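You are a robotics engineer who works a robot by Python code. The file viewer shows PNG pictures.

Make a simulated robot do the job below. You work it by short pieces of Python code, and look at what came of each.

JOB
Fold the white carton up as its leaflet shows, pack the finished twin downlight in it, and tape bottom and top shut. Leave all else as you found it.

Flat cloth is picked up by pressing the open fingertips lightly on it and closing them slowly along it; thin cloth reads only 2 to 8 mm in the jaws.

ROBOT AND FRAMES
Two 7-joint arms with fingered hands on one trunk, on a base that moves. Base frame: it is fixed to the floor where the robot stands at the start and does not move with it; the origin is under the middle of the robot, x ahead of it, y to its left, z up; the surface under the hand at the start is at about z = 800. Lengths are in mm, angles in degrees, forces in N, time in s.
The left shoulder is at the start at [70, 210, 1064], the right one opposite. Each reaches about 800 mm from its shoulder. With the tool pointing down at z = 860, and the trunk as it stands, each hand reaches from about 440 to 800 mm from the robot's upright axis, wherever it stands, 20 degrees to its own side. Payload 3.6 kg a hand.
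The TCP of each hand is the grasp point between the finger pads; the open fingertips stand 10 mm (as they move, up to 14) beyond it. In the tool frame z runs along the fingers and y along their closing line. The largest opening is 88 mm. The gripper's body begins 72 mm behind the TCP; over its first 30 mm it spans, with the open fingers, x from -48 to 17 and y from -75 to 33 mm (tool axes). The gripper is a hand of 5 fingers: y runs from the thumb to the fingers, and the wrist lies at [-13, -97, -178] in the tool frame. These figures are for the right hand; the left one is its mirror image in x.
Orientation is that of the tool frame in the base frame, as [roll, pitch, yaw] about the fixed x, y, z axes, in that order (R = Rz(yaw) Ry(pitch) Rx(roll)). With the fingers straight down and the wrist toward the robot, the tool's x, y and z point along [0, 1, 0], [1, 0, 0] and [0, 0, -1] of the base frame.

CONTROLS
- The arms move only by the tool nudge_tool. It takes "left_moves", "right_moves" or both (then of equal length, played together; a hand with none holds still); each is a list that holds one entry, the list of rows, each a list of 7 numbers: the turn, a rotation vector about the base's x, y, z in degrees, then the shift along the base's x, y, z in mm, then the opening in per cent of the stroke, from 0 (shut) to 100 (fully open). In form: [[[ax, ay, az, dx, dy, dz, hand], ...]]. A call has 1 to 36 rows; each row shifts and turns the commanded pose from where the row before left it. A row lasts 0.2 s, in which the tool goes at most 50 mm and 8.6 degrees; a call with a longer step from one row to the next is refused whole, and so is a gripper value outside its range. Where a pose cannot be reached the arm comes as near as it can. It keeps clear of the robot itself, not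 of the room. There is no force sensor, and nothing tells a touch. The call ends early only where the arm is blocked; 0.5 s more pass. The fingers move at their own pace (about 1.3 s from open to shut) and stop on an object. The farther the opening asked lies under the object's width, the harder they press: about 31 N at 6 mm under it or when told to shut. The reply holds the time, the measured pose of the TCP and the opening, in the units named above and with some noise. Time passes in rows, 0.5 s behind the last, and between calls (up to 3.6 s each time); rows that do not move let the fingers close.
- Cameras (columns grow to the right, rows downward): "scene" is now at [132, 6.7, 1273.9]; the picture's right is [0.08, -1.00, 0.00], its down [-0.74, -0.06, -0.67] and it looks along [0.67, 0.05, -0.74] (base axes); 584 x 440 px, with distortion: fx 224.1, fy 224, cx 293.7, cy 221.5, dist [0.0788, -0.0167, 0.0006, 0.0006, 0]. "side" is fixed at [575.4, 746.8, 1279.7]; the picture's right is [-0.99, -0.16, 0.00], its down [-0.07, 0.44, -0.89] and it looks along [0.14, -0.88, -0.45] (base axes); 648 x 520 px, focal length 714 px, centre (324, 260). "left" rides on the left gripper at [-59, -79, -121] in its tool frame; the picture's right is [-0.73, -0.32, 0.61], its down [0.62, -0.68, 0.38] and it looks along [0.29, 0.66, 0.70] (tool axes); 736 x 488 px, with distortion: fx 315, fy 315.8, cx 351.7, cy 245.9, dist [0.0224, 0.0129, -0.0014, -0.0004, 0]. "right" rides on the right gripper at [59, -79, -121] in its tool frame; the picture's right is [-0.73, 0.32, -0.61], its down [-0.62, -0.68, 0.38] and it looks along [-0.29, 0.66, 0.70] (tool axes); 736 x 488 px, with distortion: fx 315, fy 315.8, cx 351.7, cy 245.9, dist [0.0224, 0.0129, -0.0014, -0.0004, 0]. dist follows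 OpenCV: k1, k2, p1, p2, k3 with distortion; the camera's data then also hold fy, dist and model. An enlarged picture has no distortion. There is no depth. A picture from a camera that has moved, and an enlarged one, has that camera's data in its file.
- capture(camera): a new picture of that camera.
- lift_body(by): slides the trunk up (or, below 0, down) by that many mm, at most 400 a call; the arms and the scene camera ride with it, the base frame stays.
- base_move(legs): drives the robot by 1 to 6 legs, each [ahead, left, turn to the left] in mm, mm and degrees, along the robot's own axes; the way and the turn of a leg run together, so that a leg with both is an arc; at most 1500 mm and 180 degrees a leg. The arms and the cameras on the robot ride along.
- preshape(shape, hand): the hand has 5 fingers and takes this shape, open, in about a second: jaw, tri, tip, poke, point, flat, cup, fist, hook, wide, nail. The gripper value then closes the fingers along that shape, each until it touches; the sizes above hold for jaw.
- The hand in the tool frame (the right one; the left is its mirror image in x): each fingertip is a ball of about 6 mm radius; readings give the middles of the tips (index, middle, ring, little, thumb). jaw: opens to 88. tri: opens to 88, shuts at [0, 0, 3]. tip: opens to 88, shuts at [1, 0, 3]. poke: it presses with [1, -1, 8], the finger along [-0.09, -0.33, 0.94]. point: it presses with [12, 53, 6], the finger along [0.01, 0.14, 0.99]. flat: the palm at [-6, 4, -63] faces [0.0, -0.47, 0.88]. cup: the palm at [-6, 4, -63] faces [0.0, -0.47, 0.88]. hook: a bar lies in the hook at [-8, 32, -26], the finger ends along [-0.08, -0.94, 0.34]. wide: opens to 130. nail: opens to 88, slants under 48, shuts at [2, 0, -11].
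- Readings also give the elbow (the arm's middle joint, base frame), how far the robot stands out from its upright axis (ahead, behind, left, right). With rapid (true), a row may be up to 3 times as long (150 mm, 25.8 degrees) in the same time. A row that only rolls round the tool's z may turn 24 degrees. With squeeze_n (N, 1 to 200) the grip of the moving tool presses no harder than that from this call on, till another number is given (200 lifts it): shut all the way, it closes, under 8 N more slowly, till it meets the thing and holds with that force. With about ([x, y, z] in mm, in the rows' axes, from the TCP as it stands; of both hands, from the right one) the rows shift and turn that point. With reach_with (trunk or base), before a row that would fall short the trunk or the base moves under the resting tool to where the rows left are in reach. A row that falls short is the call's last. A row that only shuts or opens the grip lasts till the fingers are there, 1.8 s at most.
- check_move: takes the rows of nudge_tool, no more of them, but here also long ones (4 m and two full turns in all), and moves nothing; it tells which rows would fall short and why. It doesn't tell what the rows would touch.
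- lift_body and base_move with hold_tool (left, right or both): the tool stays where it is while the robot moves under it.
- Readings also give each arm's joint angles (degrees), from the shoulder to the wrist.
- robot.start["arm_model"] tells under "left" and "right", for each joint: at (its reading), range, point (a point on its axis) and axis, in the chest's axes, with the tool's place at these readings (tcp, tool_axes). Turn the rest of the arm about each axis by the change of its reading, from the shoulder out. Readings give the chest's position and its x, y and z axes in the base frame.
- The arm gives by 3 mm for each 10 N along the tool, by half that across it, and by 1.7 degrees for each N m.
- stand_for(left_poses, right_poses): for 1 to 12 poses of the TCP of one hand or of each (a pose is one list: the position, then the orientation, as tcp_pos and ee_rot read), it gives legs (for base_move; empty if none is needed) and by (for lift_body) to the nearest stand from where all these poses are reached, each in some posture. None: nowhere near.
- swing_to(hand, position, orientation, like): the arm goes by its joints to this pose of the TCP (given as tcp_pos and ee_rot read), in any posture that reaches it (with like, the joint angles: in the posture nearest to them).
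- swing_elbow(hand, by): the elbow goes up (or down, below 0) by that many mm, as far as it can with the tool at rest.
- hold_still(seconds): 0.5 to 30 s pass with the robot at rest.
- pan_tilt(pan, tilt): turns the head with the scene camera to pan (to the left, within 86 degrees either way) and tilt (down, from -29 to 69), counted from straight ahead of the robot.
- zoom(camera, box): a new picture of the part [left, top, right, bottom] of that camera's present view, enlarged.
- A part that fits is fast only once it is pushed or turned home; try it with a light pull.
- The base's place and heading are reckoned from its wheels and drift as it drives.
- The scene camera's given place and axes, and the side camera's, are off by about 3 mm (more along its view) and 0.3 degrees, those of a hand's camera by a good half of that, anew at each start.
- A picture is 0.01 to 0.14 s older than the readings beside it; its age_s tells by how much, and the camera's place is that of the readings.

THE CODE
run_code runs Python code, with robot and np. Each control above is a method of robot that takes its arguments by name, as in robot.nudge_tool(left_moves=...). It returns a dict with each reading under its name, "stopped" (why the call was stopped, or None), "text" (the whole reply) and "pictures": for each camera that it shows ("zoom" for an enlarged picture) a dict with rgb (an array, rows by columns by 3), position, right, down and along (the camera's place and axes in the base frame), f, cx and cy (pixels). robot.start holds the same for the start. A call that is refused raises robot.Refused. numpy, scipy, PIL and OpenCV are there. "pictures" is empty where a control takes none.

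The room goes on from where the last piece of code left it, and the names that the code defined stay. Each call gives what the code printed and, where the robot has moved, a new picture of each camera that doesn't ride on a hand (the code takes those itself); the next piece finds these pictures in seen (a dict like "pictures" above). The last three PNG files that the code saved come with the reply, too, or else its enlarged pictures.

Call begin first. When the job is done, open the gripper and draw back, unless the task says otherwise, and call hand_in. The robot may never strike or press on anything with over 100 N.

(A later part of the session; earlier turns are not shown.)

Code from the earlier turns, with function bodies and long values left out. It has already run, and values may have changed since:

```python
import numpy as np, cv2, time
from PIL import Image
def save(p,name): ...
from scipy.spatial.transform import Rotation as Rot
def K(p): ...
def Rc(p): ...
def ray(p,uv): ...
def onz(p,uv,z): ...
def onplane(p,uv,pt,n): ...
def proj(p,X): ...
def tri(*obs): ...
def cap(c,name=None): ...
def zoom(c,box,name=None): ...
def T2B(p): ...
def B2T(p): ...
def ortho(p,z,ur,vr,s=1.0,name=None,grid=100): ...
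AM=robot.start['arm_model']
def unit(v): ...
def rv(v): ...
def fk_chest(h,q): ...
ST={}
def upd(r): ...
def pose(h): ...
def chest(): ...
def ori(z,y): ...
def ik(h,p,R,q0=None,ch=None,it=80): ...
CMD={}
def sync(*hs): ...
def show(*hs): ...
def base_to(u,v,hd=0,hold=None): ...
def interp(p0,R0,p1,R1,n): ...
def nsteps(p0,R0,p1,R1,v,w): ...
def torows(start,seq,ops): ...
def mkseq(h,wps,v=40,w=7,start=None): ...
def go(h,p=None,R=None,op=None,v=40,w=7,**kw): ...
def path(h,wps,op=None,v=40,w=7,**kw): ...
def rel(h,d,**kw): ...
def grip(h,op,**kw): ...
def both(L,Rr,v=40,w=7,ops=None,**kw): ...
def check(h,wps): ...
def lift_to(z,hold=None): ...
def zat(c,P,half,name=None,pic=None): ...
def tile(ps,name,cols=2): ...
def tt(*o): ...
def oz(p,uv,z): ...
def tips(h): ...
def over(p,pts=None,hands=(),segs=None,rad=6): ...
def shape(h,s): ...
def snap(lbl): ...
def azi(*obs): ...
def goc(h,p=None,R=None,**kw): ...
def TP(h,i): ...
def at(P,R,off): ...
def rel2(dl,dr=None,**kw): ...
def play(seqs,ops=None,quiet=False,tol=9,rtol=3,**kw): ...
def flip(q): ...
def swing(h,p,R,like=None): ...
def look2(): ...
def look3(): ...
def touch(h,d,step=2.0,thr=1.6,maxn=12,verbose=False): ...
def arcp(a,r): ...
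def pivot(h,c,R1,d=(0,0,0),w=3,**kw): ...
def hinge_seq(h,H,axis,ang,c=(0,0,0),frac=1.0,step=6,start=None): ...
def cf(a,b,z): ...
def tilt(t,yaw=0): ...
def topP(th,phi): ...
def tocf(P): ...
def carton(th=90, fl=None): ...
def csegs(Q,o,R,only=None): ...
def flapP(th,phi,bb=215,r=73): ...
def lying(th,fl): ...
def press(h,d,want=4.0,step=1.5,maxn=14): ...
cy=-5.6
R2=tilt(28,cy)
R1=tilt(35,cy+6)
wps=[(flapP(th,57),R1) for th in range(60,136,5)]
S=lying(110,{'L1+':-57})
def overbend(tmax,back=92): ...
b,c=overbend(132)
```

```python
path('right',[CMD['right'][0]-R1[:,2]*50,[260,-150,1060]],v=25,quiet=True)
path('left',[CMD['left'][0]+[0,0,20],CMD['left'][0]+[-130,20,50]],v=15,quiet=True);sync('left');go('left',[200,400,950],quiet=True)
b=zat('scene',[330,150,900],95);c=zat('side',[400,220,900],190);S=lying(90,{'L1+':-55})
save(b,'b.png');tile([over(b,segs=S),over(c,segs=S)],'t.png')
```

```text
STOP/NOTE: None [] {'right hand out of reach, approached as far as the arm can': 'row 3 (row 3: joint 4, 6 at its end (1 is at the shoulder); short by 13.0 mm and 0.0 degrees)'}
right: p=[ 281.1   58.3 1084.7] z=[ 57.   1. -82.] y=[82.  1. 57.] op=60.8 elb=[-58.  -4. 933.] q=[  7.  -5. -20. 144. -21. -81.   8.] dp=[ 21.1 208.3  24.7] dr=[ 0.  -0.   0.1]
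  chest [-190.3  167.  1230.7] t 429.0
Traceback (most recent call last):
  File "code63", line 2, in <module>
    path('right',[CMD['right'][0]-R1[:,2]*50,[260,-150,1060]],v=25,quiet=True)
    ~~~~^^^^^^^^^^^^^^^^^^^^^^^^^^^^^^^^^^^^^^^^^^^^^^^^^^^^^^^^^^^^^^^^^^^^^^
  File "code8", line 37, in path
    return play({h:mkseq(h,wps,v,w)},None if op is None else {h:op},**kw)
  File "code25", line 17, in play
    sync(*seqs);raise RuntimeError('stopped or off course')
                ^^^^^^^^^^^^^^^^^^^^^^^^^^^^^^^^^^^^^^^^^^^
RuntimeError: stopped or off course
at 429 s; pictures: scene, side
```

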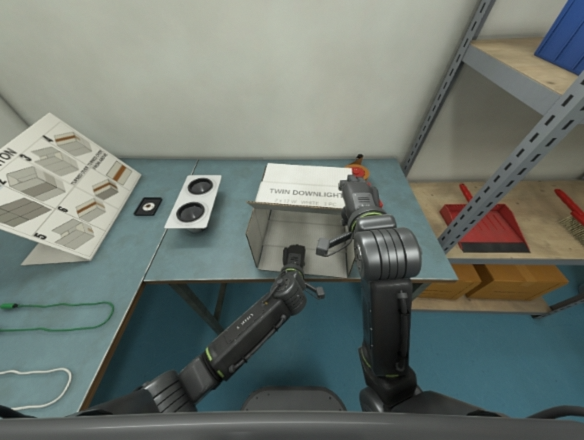

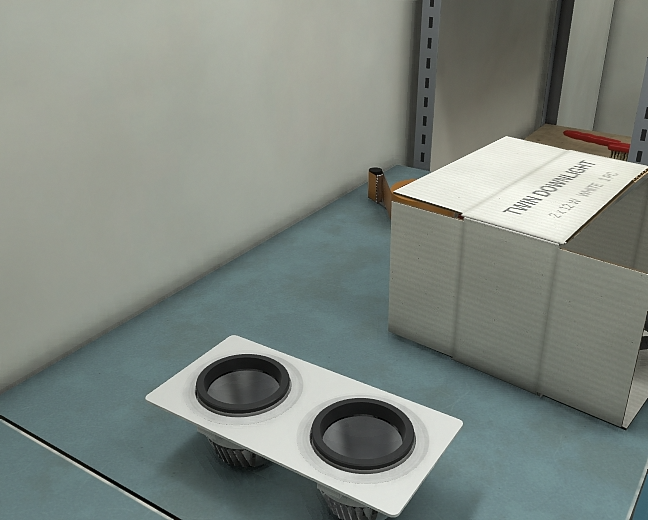

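```python
path('right',[([300,0,1105],tilt(48,0)),[300,-160,1090]],v=25,quiet=True)
path('left',[CMD['left'][0]+[0,0,20],CMD['left'][0]+[-100,20,50]],v=15,quiet=True);sync('left');go('left',[215,200,865],tilt(45,-10),quiet=True);go('left',[230,420,900],quiet=True)
b=zat('scene',[330,150,900],95);c=zat('side',[400,220,900],190);S=lying(90,{'L1+':-55})
Image.fromarray(b['rgb']).resize((1168,886),Image.BICUBIC).save('b.png');tile([over(b,segs=S),over(c,segs=S)],'t.png');show()
```

```text
STOP/NOTE: None [] {'right hand out of reach, approached as far as the arm can': 'row 1 (row 1: joint 4, 6 at its end (1 is at the shoulder); short by 18.0 mm and 4.0 degrees)'}
right: p=[ 282.3   55.5 1085.7] z=[ 58.   0. -81.] y=[81.  1. 58.] op=60.8 elb=[-60. -10. 931.] q=[  7.  -4. -20. 144. -20. -80.   8.] dp=[-17.7 215.5  -4.3] dr=[-0.  12.3  0.4]
  chest [-190.3  167.2 1230.7] t 429.7
Traceback (most recent call last):
  File "code64", line 2, in <module>
    path('right',[([300,0,1105],tilt(48,0)),[300,-160,1090]],v=25,quiet=True)
    ~~~~^^^^^^^^^^^^^^^^^^^^^^^^^^^^^^^^^^^^^^^^^^^^^^^^^^^^^^^^^^^^^^^^^^^^^
  File "code8", line 37, in path
    return play({h:mkseq(h,wps,v,w)},None if op is None else {h:op},**kw)
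  File "code25", line 17, in play
    sync(*seqs);raise RuntimeError('stopped or off course')
                ^^^^^^^^^^^^^^^^^^^^^^^^^^^^^^^^^^^^^^^^^^^
RuntimeError: stopped or off course
at 430 s; pictures: scene, side
```

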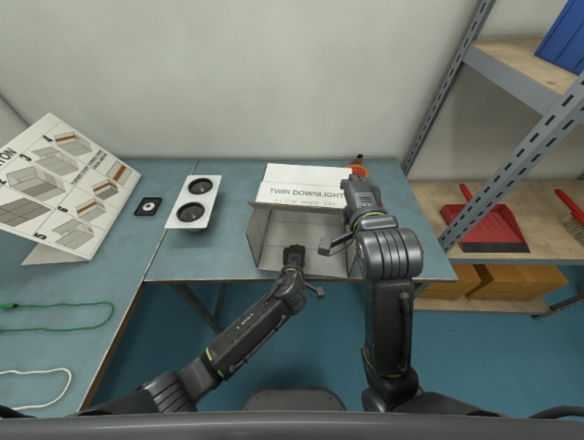

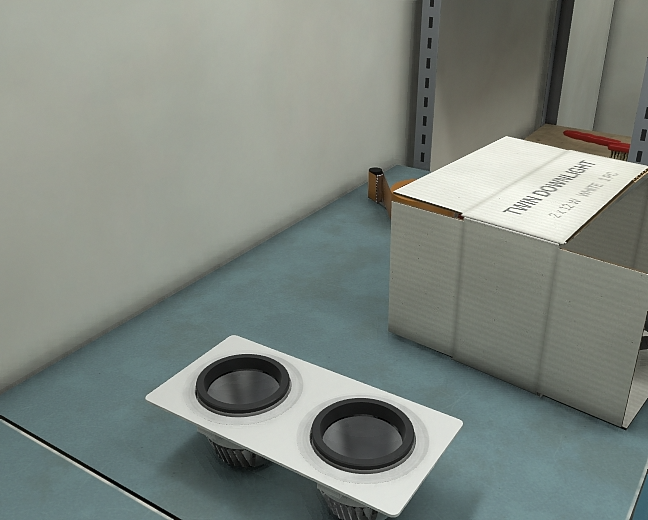

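```python
sync('right');rel('left',[0,0,28],v=10,quiet=True)
base_to(-320,170,0)
both(([250,400,950],tilt(45,-20)),([300,-150,1060],tilt(45,20)))
upd(robot.pan_tilt(pan=0,tilt=42))
b=zat('scene',[330,150,900],85);c=zat('side',[400,220,900],190);S=lying(90,{'L1+':-55})
Image.fromarray(b['rgb']).resize((1168,886),Image.BICUBIC).save('b.png');tile([over(b,segs=S),over(c,segs=S)],'t.png');show()
```

```text
base [-320.6  167.7    0. ] 0.3000000000000007 None
left: p=[247.7 394.9 948.3] z=[ 66. -24. -71.] y=[ 67. -24.  70.] op=0.0 elb=[-192.  608. 1034.] q=[ 10.  51. -30. 107. -12. -13.  62.] dp=[-2.3 -5.1 -1.7] dr=[-0.1  0.3 -0.1]
right: p=[ 298.6 -150.3 1062.6] z=[ 66.  24. -71.] y=[67. 24. 71.] op=60.8 elb=[-159. -260. 1034.] q=[ 16.  45.  -3. 102.  65. -31. -15.] dp=[-1.4 -0.3  2.6] dr=[-0.   0.1 -0.3]
  chest [-317.7  165.8 1233.2] t 435.6
left: p=[247.7 394.8 948.2] z=[ 66. -24. -71.] y=[ 67. -24.  70.] op=0.0 elb=[-192.  608. 1034.] q=[ 10.  51. -30. 107. -12. -13.  62.] dp=[-2.3 -5.2 -1.8] dr=[-0.1  0.3 -0.1]
right: p=[ 298.5 -150.2 1062.6] z=[ 66.  24. -71.] y=[67. 24. 71.] op=60.8 elb=[-159. -260. 1034.] q=[ 16.  46.  -3. 102.  65. -31. -15.] dp=[-1.5 -0.2  2.6] dr=[-0.   0.1 -0.3]
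  chest [-317.6  165.9 1233.2] t 436.7
at 437 s; pictures: scene, side, b.png, t.png
```

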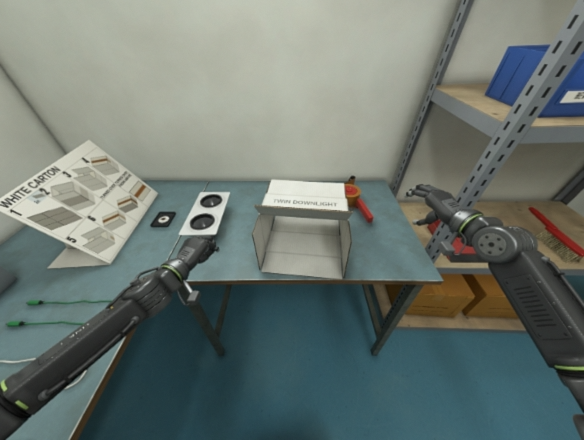

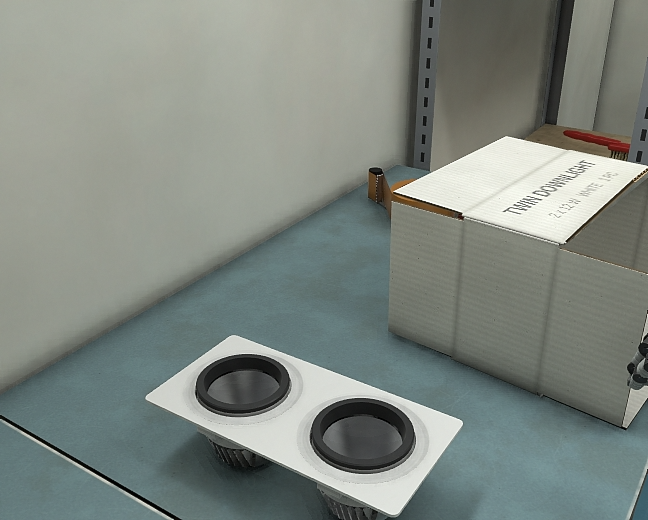

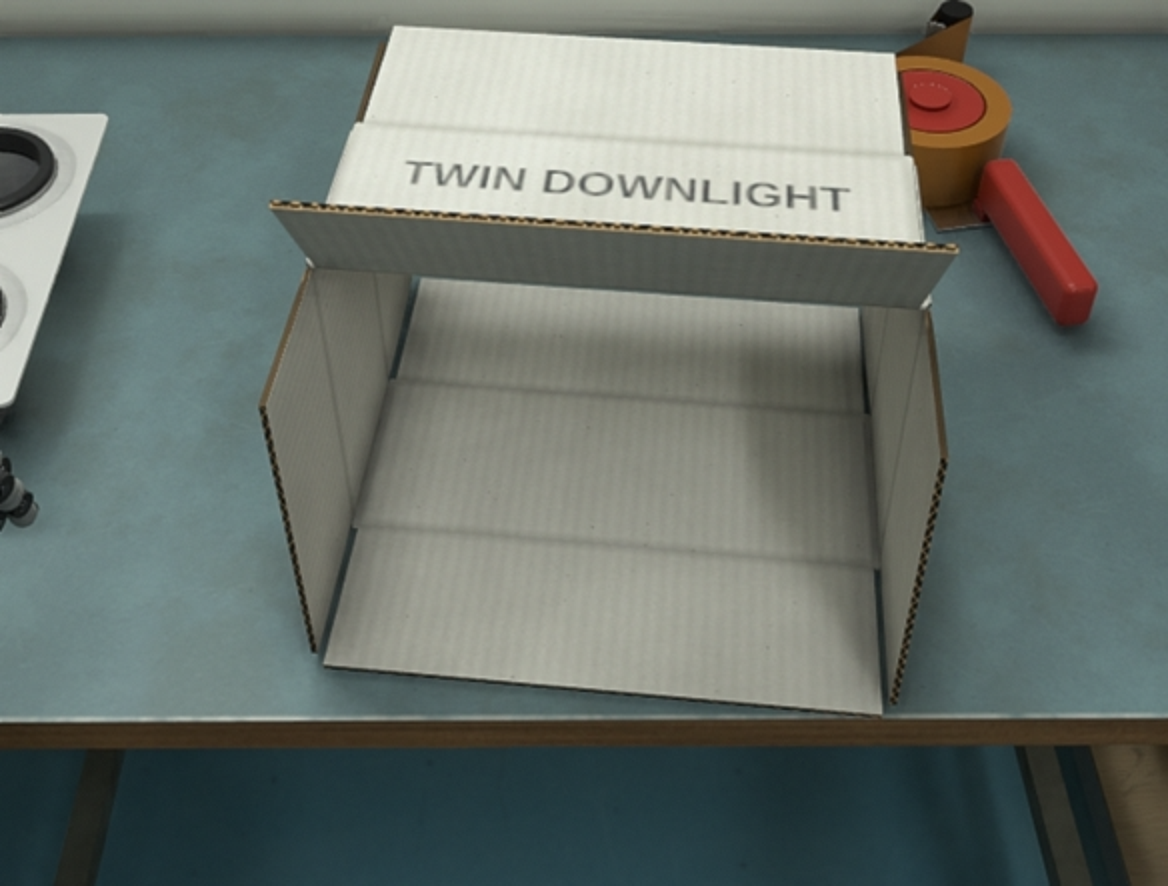

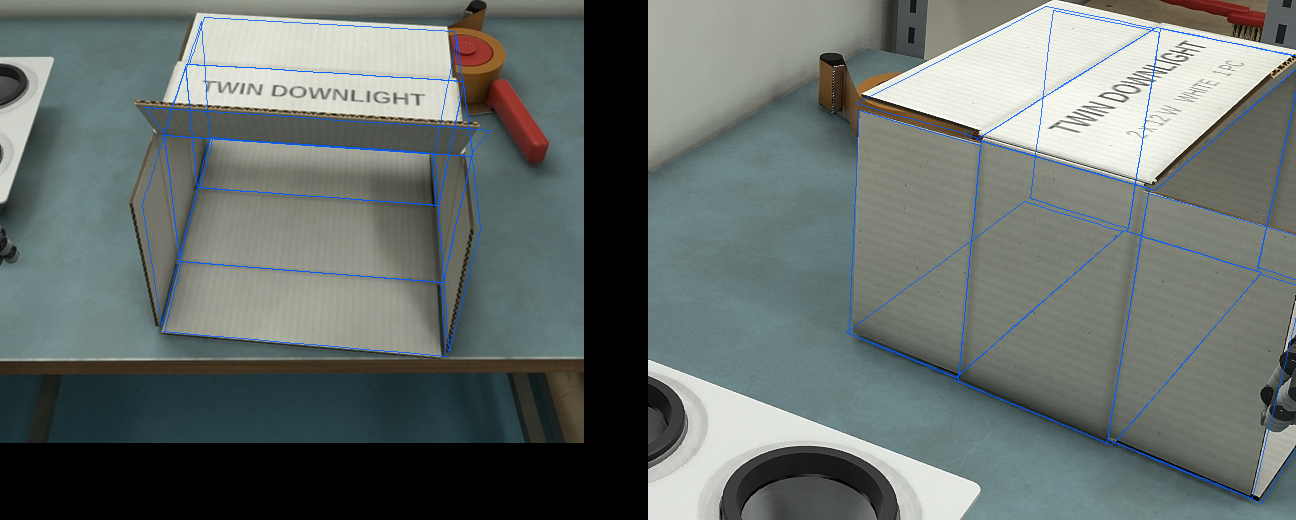

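```python
h2=lambda uv:(uv[0]/2,uv[1]/2)
p1=oz(b,h2((324,665)),803.5);p2=oz(b,h2((882,713)),803.5);print(p1,p2,np.linalg.norm(p1-p2))
cy=np.degrees(np.arctan2(p2[0]-p1[0],p1[1]-p2[1]));CO=p1*[1,1,0];print(cy)
ad=rv([0,0,cy])@[1,0,0.]
for aa in (3.5,):
  for lo,hi in (((314,651),(263,405)),((893,703),(945,460))):
    q=[tocf(B2T(onplane(b,h2(x),T2B(cf(aa,0,0)),T2B(ad)))) for x in (lo,hi)];d=q[1]-q[0];print(q,np.degrees(np.arctan2(d[2],d[1])),np.linalg.norm(d))
for x in ((356,527),(877,568),(393,380),(868,413),(422,277)): print(tocf(oz(b,h2(x),803.5)))
```

```text
[272.7 281.3 803.5] [247.    9.  803.5] 273.5283621351151
-5.387120872325279
[array([  3.5,  -5.2, 809.5]), array([  3.5,  -9.2, 982.3])] 91.33850305063294 172.75810228003203
[array([  3.5, 278.4, 807.4]), array([  3.5, 274.2, 979.4])] 91.40795410202678 172.00064317846446
[ 89.   -1.3 803.5]
[ 89.1 275.9 803.5]
[202.3  -1.2 803.5]
[203.2 276.9 803.5]
[296.4   0.8 803.5]
at 437 s; pictures: none, as the robot has not moved
```

```python
from scipy.optimize import least_squares
def ik2(h,p,R,q0,ch):
    cp,cR=ch;pc=cR.T@(np.array(p,float)-cp);Rcc=cR.T@R;rg=np.array(AM[h]['range']);mid=rg.mean(1);hw=(rg[:,1]-rg[:,0])/2
    q=np.array(q0,float)
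    for k in range(120):
        t,Rr,pts,axs=fk_chest(h,q)
        e=np.r_[pc-t,200*Rot.from_matrix(Rcc@Rr.T).as_rotvec()]
        J=np.vstack([np.cross(axs,t-pts).T,200*axs.T]);Jp=J.T@np.linalg.inv(J@J.T+25*np.eye(6))
        x=(q-mid)/hw;g=-0.06*x**5
        dq=np.degrees(Jp@e+(np.eye(7)-Jp@J)@g);m=np.abs(dq).max();dq*=min(1,12/max(m,1e-9));q=np.clip(q+dq,rg[:,0]-10,rg[:,1]+10)
        if np.linalg.norm(e)<1 and m<0.15: break
    return q,np.linalg.norm(e),np.min(hw-np.abs(q-mid)),pts@cR.T+cp
def CH(u,v,z,hd=0): return np.array([u,v,z],float),rv([0,0,hd])
GR=np.array([-230,-30,-13.])   # roller centre in the tool frame (planned)
def gunR(t,gam):
    t=unit(t);up=np.array([0,0,1.]);z=np.cross(t,up)
    a=np.radians(gam)+np.arctan2(-GR[1],-GR[0])*(-1)
    x=up*np.cos(a)+t*np.sin(a);return np.stack([x,np.cross(z,x),z],1)
def gunpose(P,t,gam):
    R=gunR(t,gam);return np.array(P,float)-R@GR,R
p,R=gunpose([0,0,0],[-1,0,0],0);print(p,R)
def tapeposes(C,yaw,top):
    t=rv([0,0,yaw])@[-1,0,0.];C=np.array([C[0],C[1],0.])
    return [gunpose(C+t*s+[0,0,top+z],t,g) for s,z,g in [(-156,-50,-35),(-156,0,-30),(-143,12,-10),(-70,12,0),(0,12,10),(70,12,20),(143,12,35),(156,0,40),(156,-55,42),(180,-70,10)]]
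res=[]
for top in (1005,917):
  for yaw in (0,-25,-45,-65):
    best=None
    for bu in (-120,-40,40):
      for bv in (150,260):
        for bz in (1200,1380):
            for q0 in ([40,40,-60,90,90,-40,0],[40,40,-60,90,-60,30,60]):
                q=q0;mm=99
                for p,R in tapeposes((460,170),yaw,top):
                    q,e,m,pts=ik2('right',p,R,q,CH(bu,bv,bz));mm=min(mm,m if e<3 else -e)
                    if mm<(best[0] if best else -50):break
                if best is None or mm>best[0]:best=(round(mm,1),bu,bv,bz,q.round())
    print(top,yaw,best)
```

```text
[ 59.5  13.  224.2] [[ 0.1  1.   0. ]
 [ 0.  -0.   1. ]
 [ 1.  -0.1 -0. ]]
1005 0 (np.float64(-54.2), 40, 260, 1380, array([-47.,  30.,  -1., 141., 112., -30.,  -5.]))
1005 -25 (np.float64(3.6), 40, 150, 1380, array([-48.,  -7., -40., 131.,  49.,  -4.,   6.]))
1005 -45 (np.float64(9.4), -120, 260, 1200, array([ 15.,  -6., -42., 134., -37., -67., 111.]))
1005 -65 (np.float64(-6.3), 40, 260, 1380, array([-21.,  -8., -56., 113.,  75.,  60., -20.]))
917 0 (np.float64(-96.9), 40, 260, 1380, array([-43.,  21.,  -4., 123., 120., -41., -23.]))
917 -25 (np.float64(17.5), 40, 150, 1380, array([-35.,   6., -44., 114.,  45.,  16.,  24.]))
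917 -45 (np.float64(10.5), 40, 260, 1380, array([-32.,   9., -46., 114.,  66.,  38.,   6.]))
917 -65 (np.float64(6.0), -40, 260, 1380, array([ -9.,  -9., -47.,  91.,  77.,  58.,  -3.]))
at 437 s; pictures: none, as the robot has not moved
```

```python
def gunR(t,gam):
    t=unit(t);up=np.array([0,0,1.]);z=np.cross(t,up)
    a=np.radians(gam)+np.arctan2(-GR[1],-GR[0])
    x=up*np.cos(a)+t*np.sin(a);return np.stack([x,np.cross(z,x),z],1)
L_,W_=283.5,185.
ad=rv([0,0,cy])@[1,0,0.];bd=rv([0,0,cy])@[0,-1,0.]
Cc=cf(148,135,894)  # carton centre
def standpose(k,Cend=(400,150),yawend=0):
    # k 0..1 ; returns rotation and centre of the carton
    a=90*k;Rr=rv([0,0,(yawend-cy)*k])@rv(-bd*a)
    zc=800+148*np.sin(np.radians(a))+94*np.cos(np.radians(a))+6*min(1,k*6)
    c=Cc+(np.array([*Cend,0])-Cc)*k;c[2]=zc;return Rr,c
GL=(cf(24,-7,894),rv(ad*0)@ori(ad,bd));GRr=(cf(24,276.3,894),ori(ad,-bd))
GL=(GL[0]-GL[1]@[8,0,0],GL[1]);GRr=(GRr[0]-GRr[1]@[-8,0,0],GRr[1])
def carry(G,k):
    Rr,c=standpose(k);return (c+Rr@(G[0]-Cc),Rr@G[1])
print(carry(GL,1),carry(GRr,1))
lift_to(1270);upd(robot.hold_still(seconds=0.5));sync()
for h,G in (('left',GL),('right',GRr)):
    for q0 in (ST[h+'_joint angles'],flip(ST[h+'_joint angles'])):
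        q=q0;out=[]
        for k in np.linspace(0,1,5):
            q,e,m,pts=ik2(h,*carry(G,k),q,CH(-200,150,1270));out.append((round(e),round(m),q.round()))
        print(h,out)
```

```text
(array([ 392.,  292., 1078.]), array([[ 1.,  0., -0.],
       [ 0., -1., -0.],
       [-0.,  0., -1.]])) (array([ 392. ,    8.7, 1078. ]), array([[-1., -0., -0.],
       [-0.,  1., -0.],
       [ 0., -0., -1.]]))
left [(0, 37, array([ -9.,  14.,  -7.,  92., -65.,  36., -15.])), (0, 23, array([  -2.,   32.,  -14.,  121., -124.,   38.,   80.])), (0, 23, array([  30.,   46.,  -30.,  121., -117.,   58.,  118.])), (0, 24, array([ 76.,  51., -73., 100., -84.,  57., 125.])), (0, 11, array([ 91.,  34., -95.,  64., -53.,  70., 112.]))]
left [(24, -10, array([  -9.,   -3.,   10.,   92.,   94.,  -53., -182.])), (0, 23, array([  -3.,   26.,  -10.,  121.,   56.,  -44., -105.])), (0, 23, array([ 32.,  48., -33., 121.,  63., -56., -60.])), (0, 20, array([ 70.,  49., -65., 100.,  93., -61., -55.])), (0, 6, array([ 84.,  34., -81.,  64., 116., -75., -64.]))]
right [(0, 44, array([-12.,  29., -26., 100.,   7.,  14., -77.])), (0, 17, array([ -2.,  43., -25., 127.,  24., -29., -62.])), (0, 18, array([ 28.,  50., -32., 126.,  55., -57., -51.])), (0, 21, array([ 69.,  51., -65., 103.,  90., -60., -50.])), (0, 6, array([ 84.,  34., -81.,  64., 116., -75., -64.]))]
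right [(0, 44, array([   5.,   45.,  -55.,  100., -111.,  -29.,   56.])), (0, 17, array([ 30.,  63., -66., 127., -18., -28.,  -0.])), (0, 18, array([ 71.,  65., -84., 126.,  52., -34., -28.])), (0, 30, array([ 84.,  54., -84., 103.,  98., -51., -51.])), (0, 7, array([ 85.,  34., -84.,  64., 118., -74., -65.]))]
at 438 s; pictures: scene, side
```

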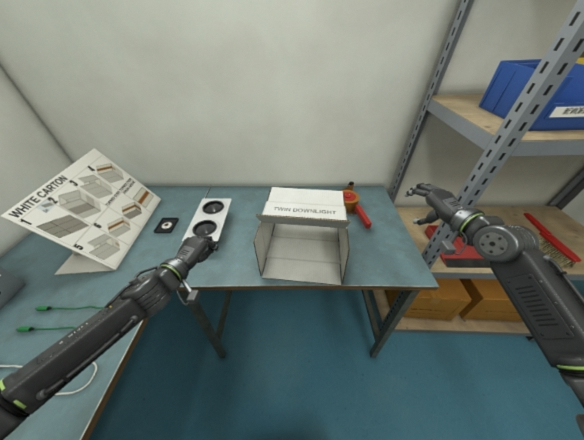

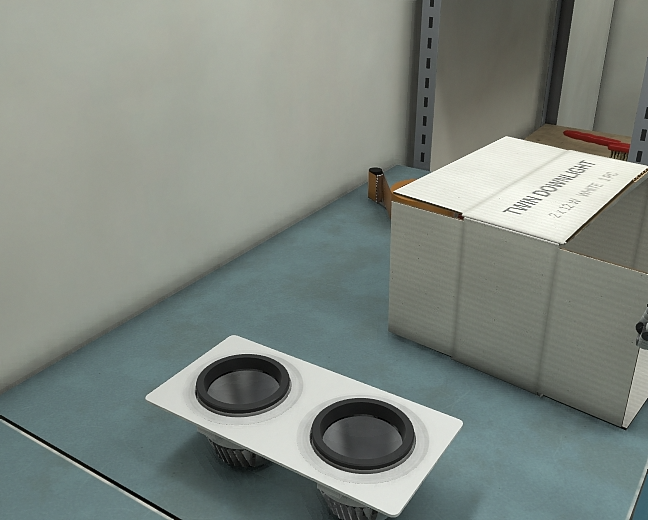

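```python
pl=GL[0]-ad*70-[140,0,0];pr=GRr[0]-ad*70-[140,0,0]
check('left',[([150,380,960],tilt(70,-15)),(pl,GL[1])]);check('right',[([170,-100,1000],tilt(70,15)),(pr,GRr[1])])
both(([150,380,960],tilt(70,-15)),([170,-100,1000],tilt(70,15)),ops={'left':60,'right':60},quiet=True)
both((pl,GL[1]),(pr,GRr[1]))
base_to(-180,160,0);upd(robot.hold_still(seconds=0.5));sync()
both((GL[0]-ad*55,GL[1]),(GRr[0]-ad*55,GRr[1]),v=15)
upd(robot.pan_tilt(pan=0,tilt=48))
b=zat('scene',[290,150,900],100);S=csegs(carton(91.4,{'L1+':-55}),cf(148,-4,802),np.stack([bd,[0,0,1],-ad],1))
tile([over(b,segs=S,hands=['left','right']),over(cap('left'),segs=S),over(cap('right'),segs=S)],'t.png')
check('left',[GL]+[carry(GL,k) for k in np.linspace(0.1,1,10)]);check('right',[GRr]+[carry(GRr,k) for k in np.linspace(0.1,1,10)])
```

```text
left every row is in reach
left fingertips at the last pose, as now bent (base frame): [[201.0, 232.0, 881.0], [200.0, 229.0, 896.0], [197.0, 229.0, 909.0], [187.0, 233.0, 922.0], [193.0, 227.0, 887.0]]
right every row is in reach
right fingertips at the last pose, as now bent (base frame): [[81.0, 15.0, 881.0], [81.0, 15.0, 895.0], [79.0, 16.0, 909.0], [69.0, 24.0, 922.0], [44.0, -50.0, 886.0]]
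left: p=[ 85.3 291.2 884.9] z=[100. -10.   0.] y=[ -10. -100.    0.] op=53.7 elb=[-361.  444.  987.] q=[-26.  14.  -6. 106. -63.  36. -22.] dp=[-2.2 -1.4 -1.1] dr=[-0.2 -0.2 -0.3]
right: p=[ 62.5  11.4 886.7] z=[100.  -9.  -0.] y=[  9. 100.  -0.] op=52.5 elb=[-356. -201. 1024.] q=[-30.  32. -22. 110.  12.  20. -87.] dp=[1.6 0.9 0.7] dr=[-0.   0.1  0.5]
  chest [-319.1  165.1 1268.2] t 443.8
base [-177.6  160.     0. ] 0.3999999999999986 None
left: p=[243.7 290.6 883.5] z=[100.  -9.   0.] y=[  -9. -100.    0.] op=53.7 elb=[-200.  439.  983.] q=[-23.  14.  -6. 103. -62.  36. -20.] dp=[ 1.2 -0.5 -2.5] dr=[-0.3 -0.1 -0. ]
right: p=[216.7  10.1 884.8] z=[100.  -9.  -0.] y=[  9. 100.  -0.] op=52.5 elb=[-205. -206. 1015.] q=[-26.  32. -23. 109.  12.  18. -86.] dp=[ 0.8  1.  -1.2] dr=[-0.1  0.2  0.3]
  chest [-180.1  158.6 1267.8] t 448.1
left every row is in reach
left fingertips at the last pose, as now bent (base frame): [[460.0, 78.0, 1075.0], [473.0, 72.0, 1075.0], [485.0, 66.0, 1078.0], [497.0, 59.0, 1088.0], [491.0, 135.0, 1075.0]]
right every row is in reach
right fingertips at the last pose, as now bent (base frame): [[369.0, -122.0, 1075.0], [382.0, -128.0, 1075.0], [395.0, -133.0, 1078.0], [408.0, -136.0, 1089.0], [347.0, -184.0, 1075.0]]
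at 449 s; pictures: scene, side, t.png
```

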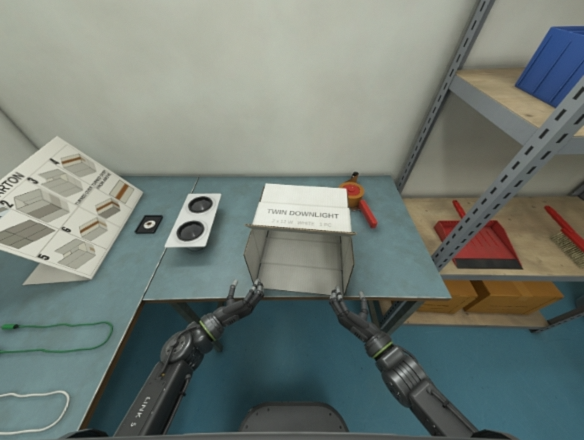

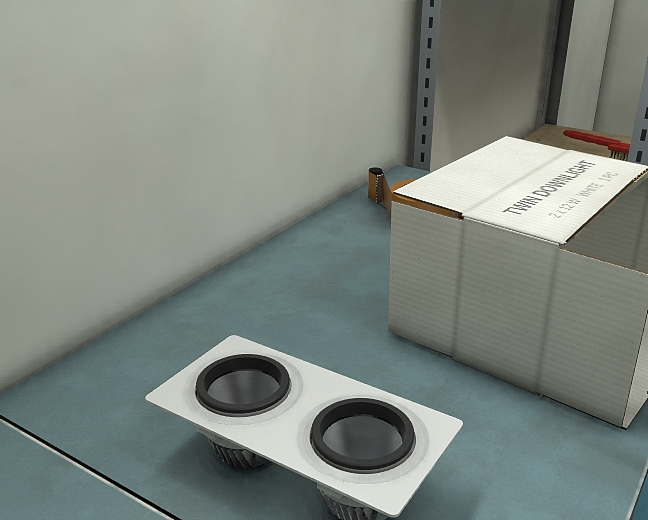

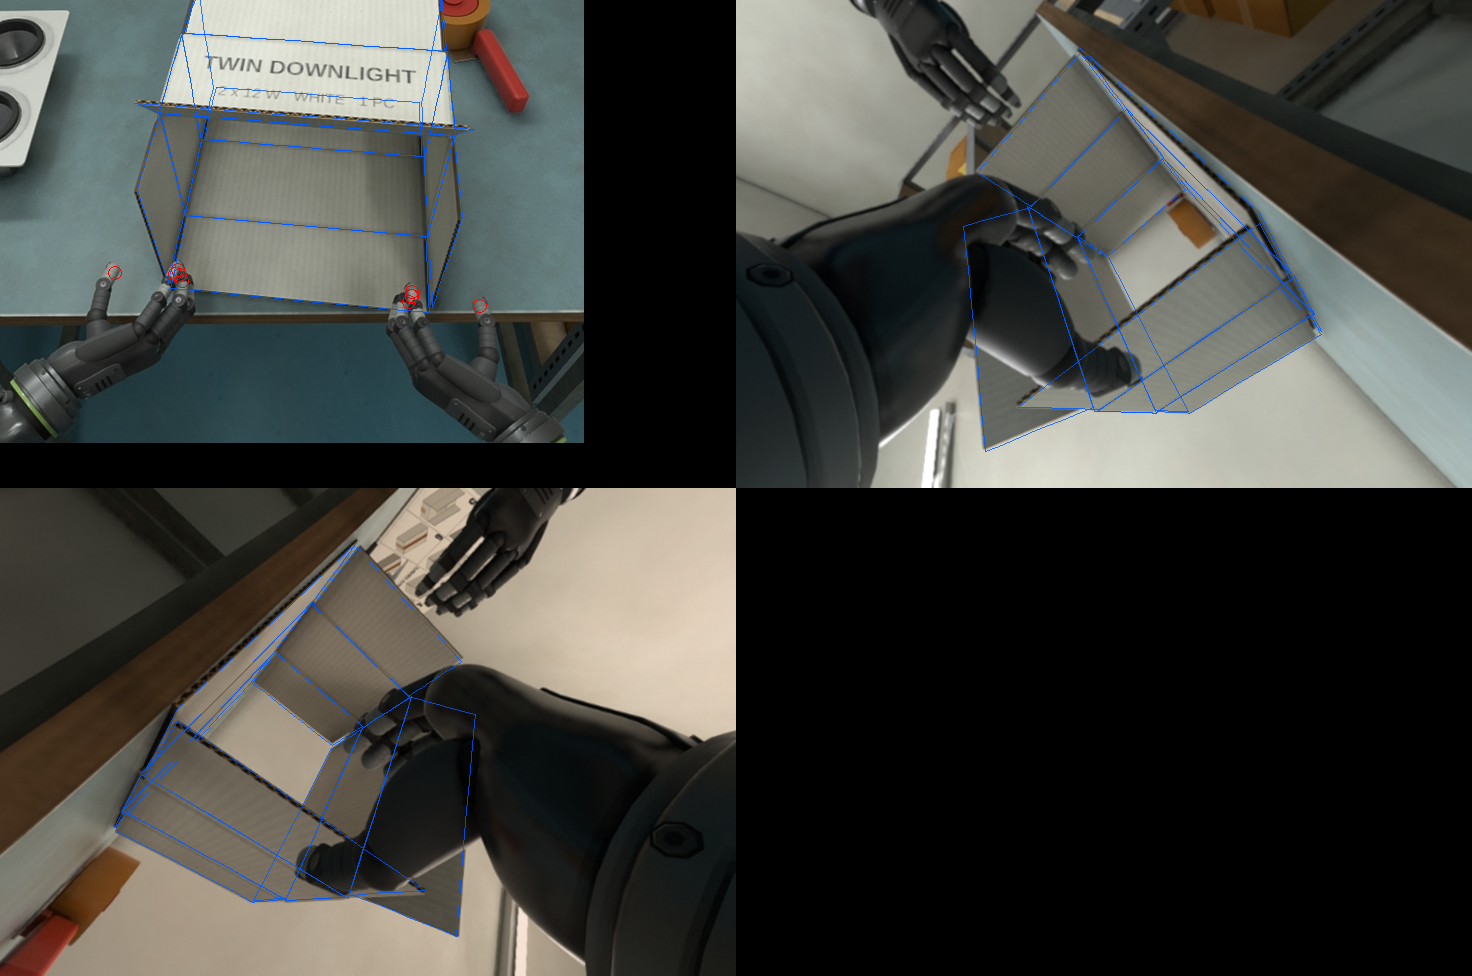

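```python
both(GL,GRr,v=12,quiet=True)
play({'left':[CMD['left']],'right':[CMD['right']]},{'left':0,'right':0},squeeze_n=22)
print(ST['left_fingertips'],ST['right_fingertips'])
ks=np.linspace(0,0.5,15)[1:]
play({'left':[carry(GL,k) for k in ks],'right':[carry(GRr,k) for k in ks]})
```

```text
left: p=[298.5 285.1 885.1] z=[100.  -9.   0.] y=[  -9. -100.   -0.] op=0.0 elb=[-151.  444.  973.] q=[-13.  14.  -9.  96. -64.  33. -17.] dp=[ 1.2 -0.9 -0.9] dr=[ 0.2 -0.2  0.2]
right: p=[273.3   4.  886.4] z=[100.  -9.  -0.] y=[  9. 100.  -0.] op=0.2 elb=[-156. -205. 1002.] q=[-16.  32. -25. 103.  12.  15. -82.] dp=[2.7 0.  0.4] dr=[-0.2  0.1  0.3]
  chest [-179.5  158.6 1267.8] t 454.5
[[-5.3, 3.7, 2.8], [8.9, 3.1, 2.9], [23.1, 2.1, 1.2], [36.0, 0.2, -9.7], [0.1, -7.1, 2.4]] [[5.6, 2.2, 2.3], [-9.3, 3.1, 2.2], [-24.3, 3.3, -0.3], [-36.2, 1.6, -8.3], [0.0, -7.9, 2.9]]
left: p=[ 318.1  287.2 1058.4] z=[ 71.  -4. -70.] y=[  -5. -100.    0.] op=0.0 elb=[   4.  524. 1028.] q=[  20.   32.  -16.  126. -124.   73.  113.] dp=[ 1.  -0.6 -0.7] dr=[-0.2 -0.2 -0.3]
right: p=[ 303.     3.1 1058.2] z=[ 71.  -3. -70.] y=[  4. 100.   0.] op=0.2 elb=[ -16. -268. 1067.] q=[ 18.  47. -19. 131.  56. -62. -55.] dp=[-0.8 -1.7 -0.9] dr=[ 0.3 -0.2  0.2]
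  chest [-178.4  158.5 1266.7] t 458.0
at 458 s; pictures: scene, side
```

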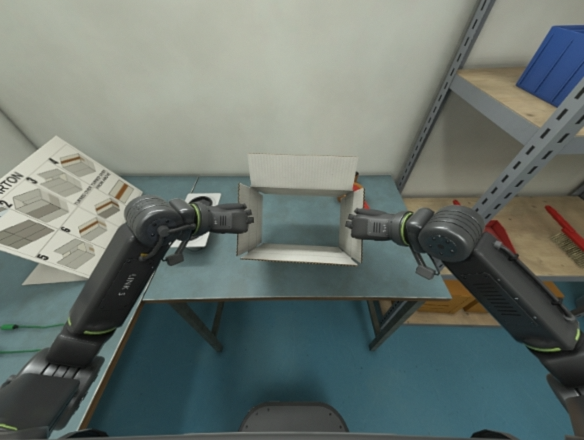

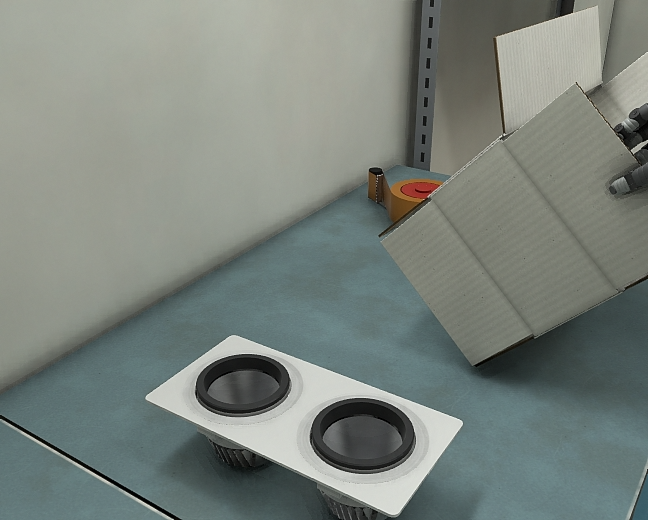

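```python
ks=np.linspace(0.5,1,15)[1:]
play({'left':[carry(GL,k) for k in ks],'right':[carry(GRr,k) for k in ks]})
rel2([0,0,-6],v=3,quiet=True)
play({'left':[CMD['left']],'right':[CMD['right']]},{'left':60,'right':60},quiet=True)
rel2([0,0,50],v=15)
def standing(c,yaw,th=91.2,fl=None,zc=948,only=None):
    # bottom up; own x along the long side. yaw 0: long side along v
    Rz=rv([0,0,yaw]);R=np.stack([Rz@[0,-1,0],Rz@[1,0,0],[0,0,1]],1);Q=carton(th,fl);ctr=(Q['L0'].mean(0)+Q['L1'].mean(0))/2
    return csegs(Q,np.array([c[0],c[1],zc])-R@ctr,R,only)
S=standing((400,150),0,fl={'L1+':-55})
b=zat('scene',[400,150,1000],110);c=cap('side')
tile([over(b,segs=S),over(c,segs=S),over(cap('left'),segs=S),over(cap('right'),segs=S)],'t.png')
```

```text
left: p=[ 392.4  291.2 1075.7] z=[   0.   -1. -100.] y=[  -0. -100.    1.] op=0.0 elb=[ 148.  521. 1202.] q=[ 72.  34. -61.  74. -79.  81. 124.] dp=[ 0.4 -0.8 -2.3] dr=[-0.3 -0.2 -0. ]
right: p=[ 393.6    7.1 1077.5] z=[   0.    0. -100.] y=[  0. 100.   0.] op=0.2 elb=[ 142. -217. 1208.] q=[ 73.  38. -63.  75. 103. -81. -57.] dp=[ 1.6 -1.6 -0.5] dr=[ 0.2 -0.  -0.1]
  chest [-175.4  157.9 1270.1] t 462.1
left: p=[ 394.1  293.9 1121. ] z=[   0.   -0. -100.] y=[   0. -100.    0.] op=52.7 elb=[ 150.  531. 1252.] q=[ 83.  36. -72.  73. -69.  79. 124.] dp=[ 2.1  1.9 -1. ] dr=[-0.1 -0.   0. ]
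right: p=[ 392.9    6.3 1122. ] z=[  -0.    0. -100.] y=[  0. 100.   0.] op=53.0 elb=[ 145. -226. 1255.] q=[ 84.  40. -74.  74. 113. -79. -57.] dp=[ 0.9 -2.4  0. ] dr=[ 0.1  0.1 -0.1]
  chest [-175.6  157.5 1272.1] t 466.2
at 466 s; pictures: scene, side, t.png
```

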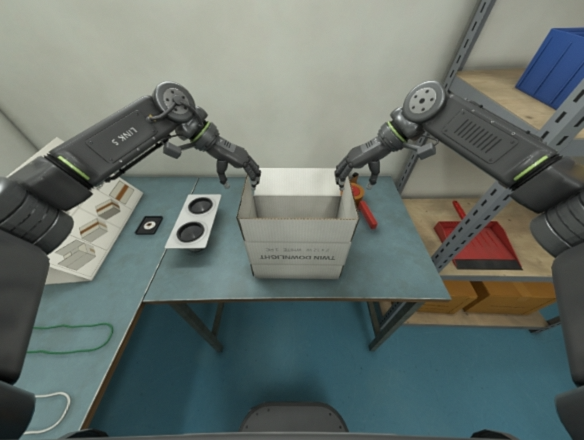

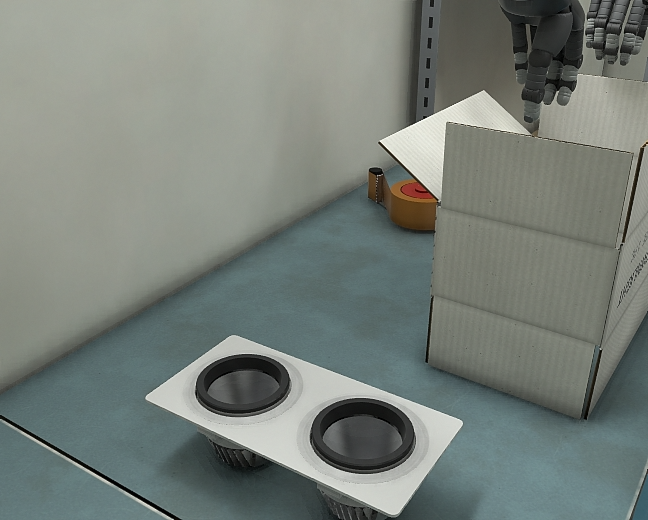

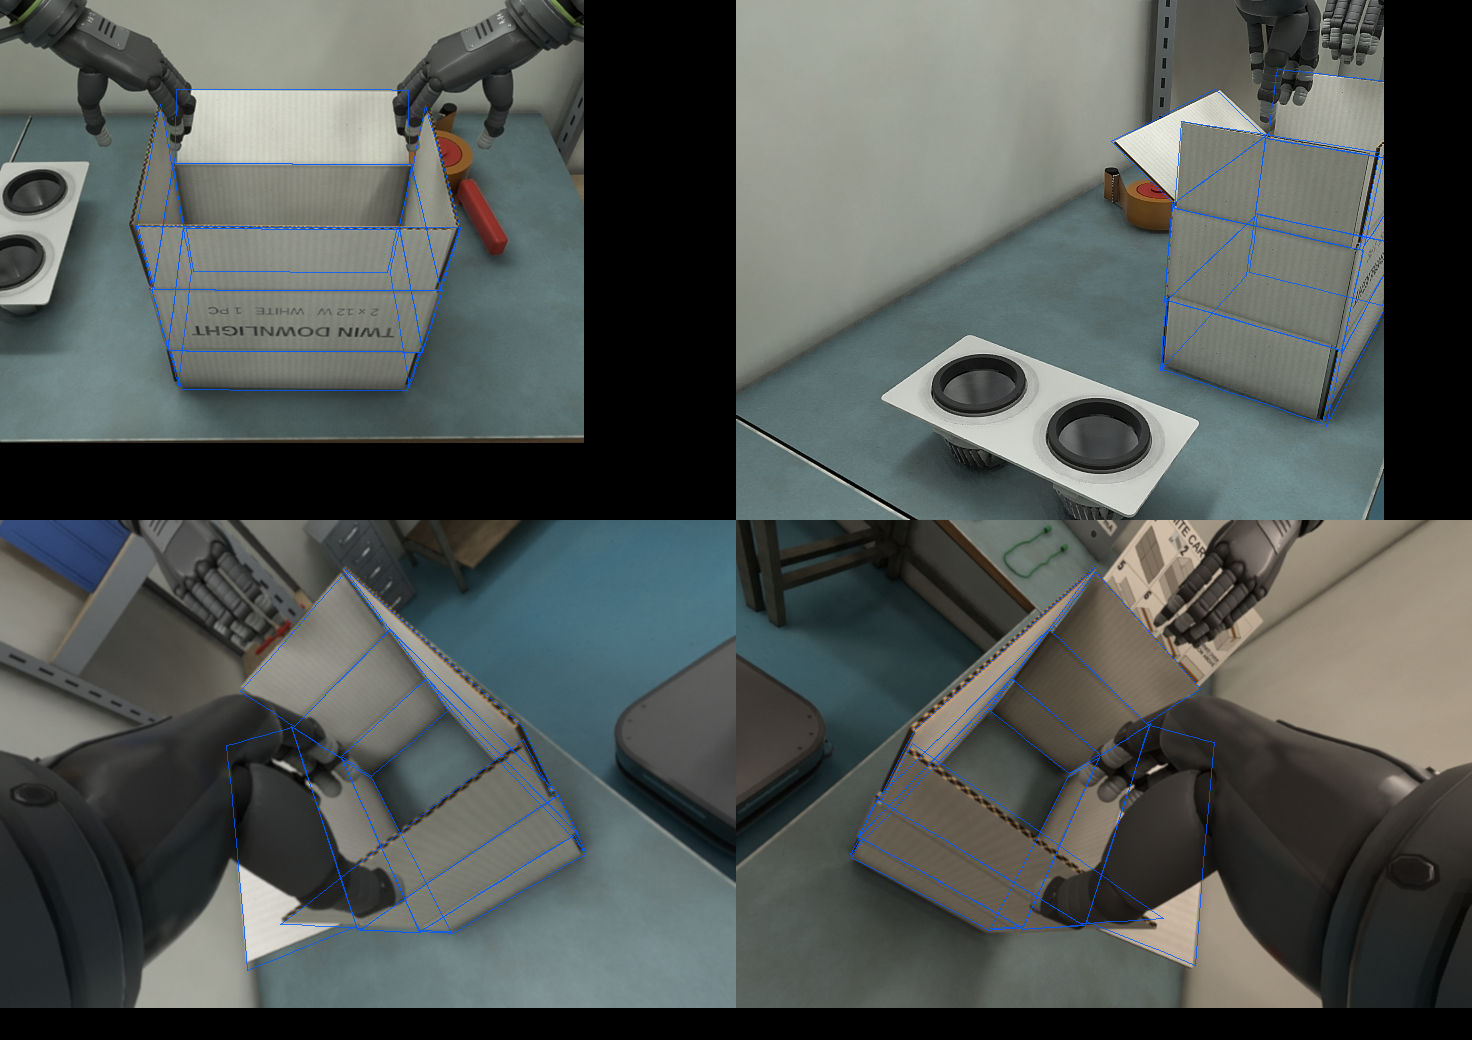

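```python
def foldpt(H,inw,al,r=68,off=10):
    a=np.radians(al);inw=np.array(inw,float);Z=np.array([0,0,1.])
    return np.array(H,float)+r*(inw*np.sin(a)+Z*np.cos(a))+off*(-inw*np.cos(a)+Z*np.sin(a))
RfL=tilt(8,-70);RfR=tilt(8,70)
HLm=np.array([400,290.3,1001.5]);HRm=np.array([400,9.7,1001.5])
tl=np.array([5,0,3.]);tr=np.array([-5,0,3.])
def mL(al,**k): return (at(foldpt(HLm,[0,-1,0],al,**k),RfL,tl),RfL)
def mR(al,**k): return (at(foldpt(HRm,[0,1,0],al,**k),RfR,tr),RfR)
both((mL(-30)[0]+[0,0,60],RfL),(mR(-30)[0]+[0,0,60],RfR),ops={'left':0,'right':0},quiet=True,squeeze_n=10)
upd(robot.hold_still(seconds=1));sync()
both(mL(-28),mR(-28),v=15)
als=np.arange(-22,93,6)
play({'left':[mL(a) for a in als],'right':[mR(a) for a in als]})
S=standing((400,150),0,fl={'L1+':-55,'S0+':92,'S1+':92})
b=zat('scene',[400,150,1000],90)
tile([over(b,segs=S),over(cap('side'),segs=S),over(cap('left'),segs=S),over(cap('right'),segs=S)],'t.png')
```

```text
left: p=[ 396.9  327.8 1059.9] z=[  5. -14. -99.] y=[ 34. -93.  15.] op=0.1 elb=[ 103.  586. 1224.] q=[ 78.  50. -80.  84. -67.  55. 134.] dp=[ 1.7 -1.9  0.1] dr=[-0.4 -0.1  0.2]
right: p=[ 395.2  -31.8 1061.2] z=[  5.  13. -99.] y=[35. 93. 14.] op=0.0 elb=[  97. -276. 1221.] q=[ 76.  52. -76.  85. 112. -58. -47.] dp=[ 0.  -2.1  1.4] dr=[-0.2  0.2 -0.4]
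  chest [-175.7  158.3 1267. ] t 471.3
left: p=[ 395.7  220.8 1013.3] z=[  5. -14. -99.] y=[ 34. -93.  15.] op=0.1 elb=[ 141.  531. 1205.] q=[ 76.  37. -85.  84. -78.  44. 146.] dp=[0.5 0.1 1.2] dr=[-0.4 -0.1  0.2]
right: p=[ 394.2   82.3 1013.3] z=[  5.  13. -99.] y=[35. 93. 14.] op=0.0 elb=[ 137. -223. 1201.] q=[ 74.  40. -82.  85. 101. -46. -34.] dp=[-1.   3.   1.2] dr=[-0.2  0.2 -0.4]
  chest [-177.7  159.3 1268.1] t 476.3
at 476 s; pictures: scene, side, t.png
```

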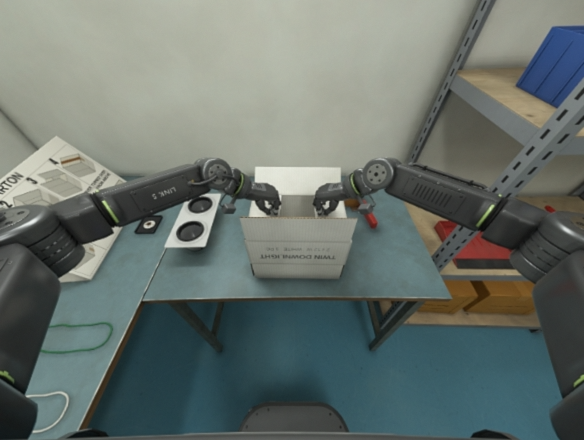

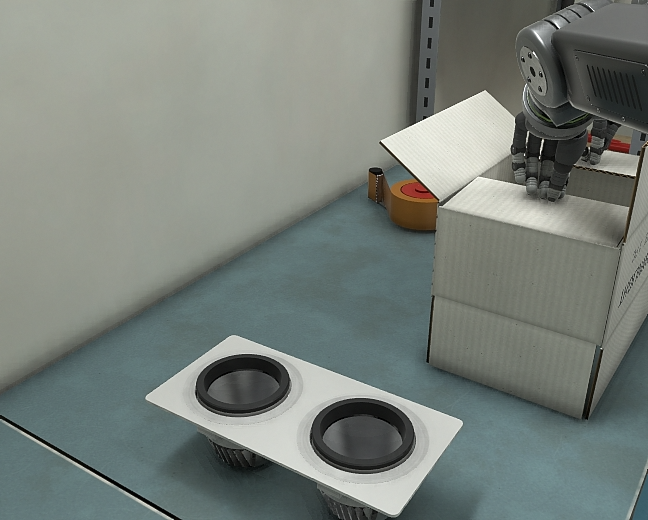

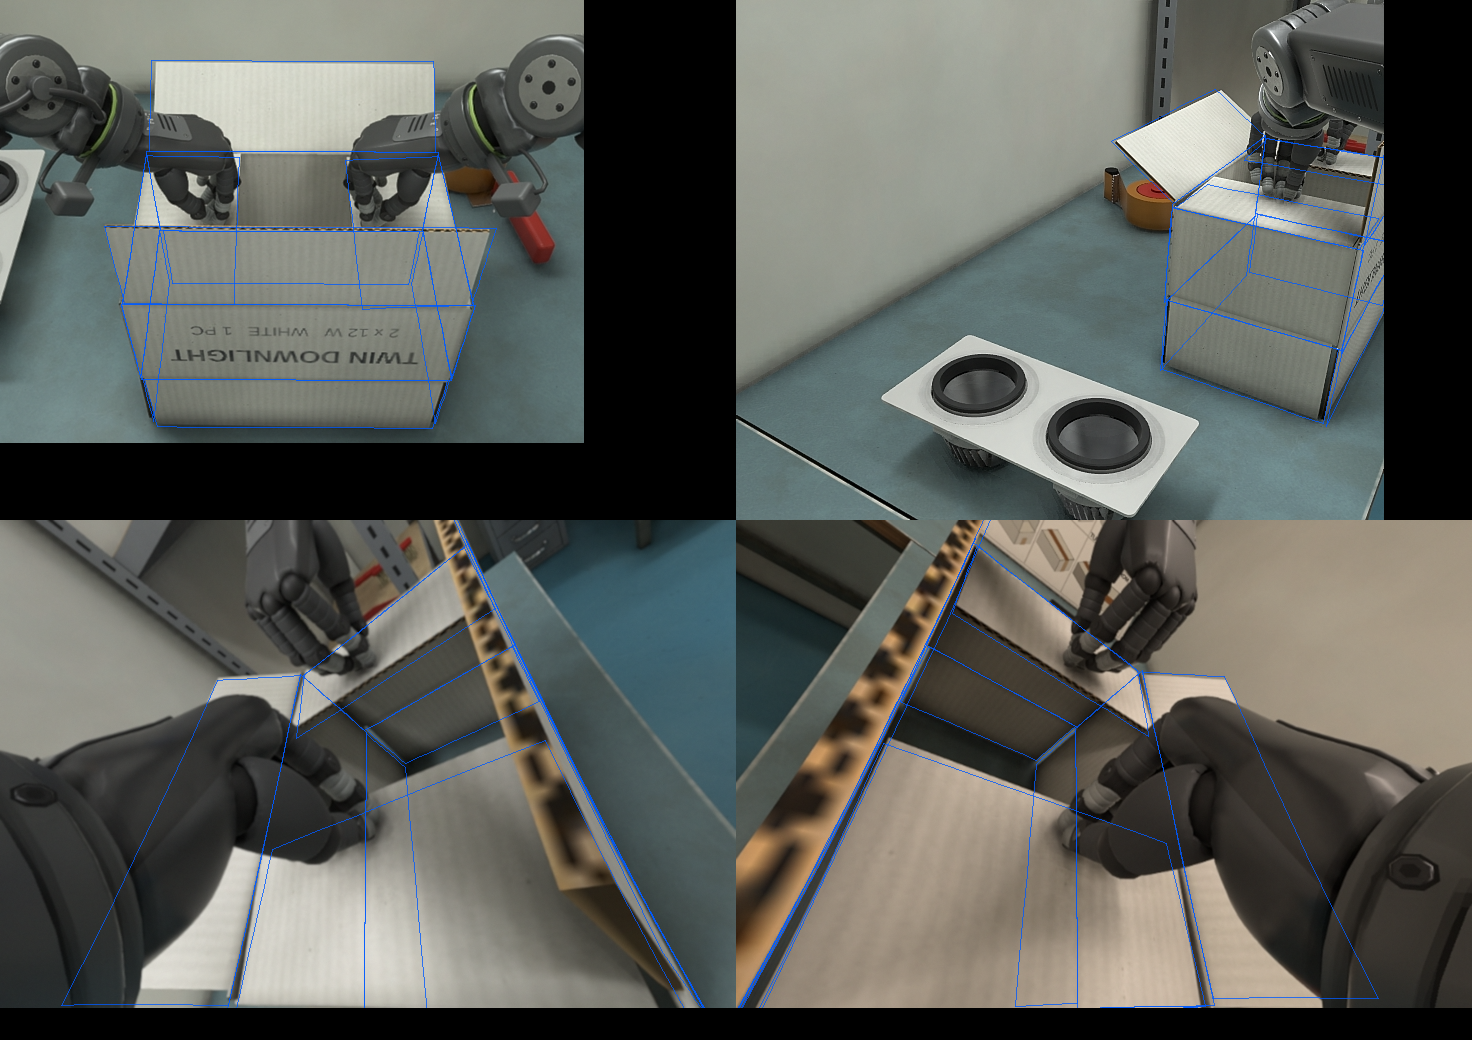

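```python
RfL=tilt(5,-92);RfR=tilt(5,92)
check('left',[mL(92),mL(128)]);check('right',[mR(92),mR(128)])
both(mL(92),mR(92),w=4,quiet=True)
als=np.linspace(96,130,8)
play({'left':[mL(a) for a in als],'right':[mR(a) for a in als]})
S=standing((400,150),0,fl={'L1+':-55,'S0+':128,'S1+':128})
ims=[over(cap('left'),segs=S),over(cap('right'),segs=S)]
als=np.linspace(124,50,10)
play({'left':[mL(a) for a in als],'right':[mR(a) for a in als]},quiet=True)
S=standing((400,150),0,fl={'L1+':-55,'S0+':90,'S1+':90})
tile(ims+[over(cap('left'),segs=S),over(cap('right'),segs=S)],'t.png')
```

```text
left every row is in reach
left fingertips at the last pose, as now bent (base frame): [[450.0, 49.0, 967.0], [463.0, 45.0, 967.0], [476.0, 38.0, 969.0], [487.0, 31.0, 980.0], [458.0, 51.0, 968.0]]
right every row is in reach
right fingertips at the last pose, as now bent (base frame): [[385.0, -95.0, 969.0], [396.0, -101.0, 969.0], [410.0, -104.0, 972.0], [422.0, -109.0, 982.0], [387.0, -101.0, 969.0]]
left: p=[395.9 231.8 970.2] z=[  -1.   -9. -100.] y=[  -3. -100.    9.] op=0.1 elb=[ 161.  488. 1180.] q=[ 71.  28. -81.  64. -66.  62. 112.] dp=[ 0.9 -0.5  1.8] dr=[-0.3  0.2  0.2]
right: p=[393.9  68.1 971.9] z=[   0.    9. -100.] y=[-4. 99.  9.] op=0.0 elb=[ 154. -185. 1182.] q=[ 70.  31. -78.  66. 113. -64. -69.] dp=[-1.1  0.4  3.5] dr=[ 0.4 -0.2  0. ]
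  chest [-177.4  156.6 1270.8] t 480.3
at 483 s; pictures: scene, side, t.png
```

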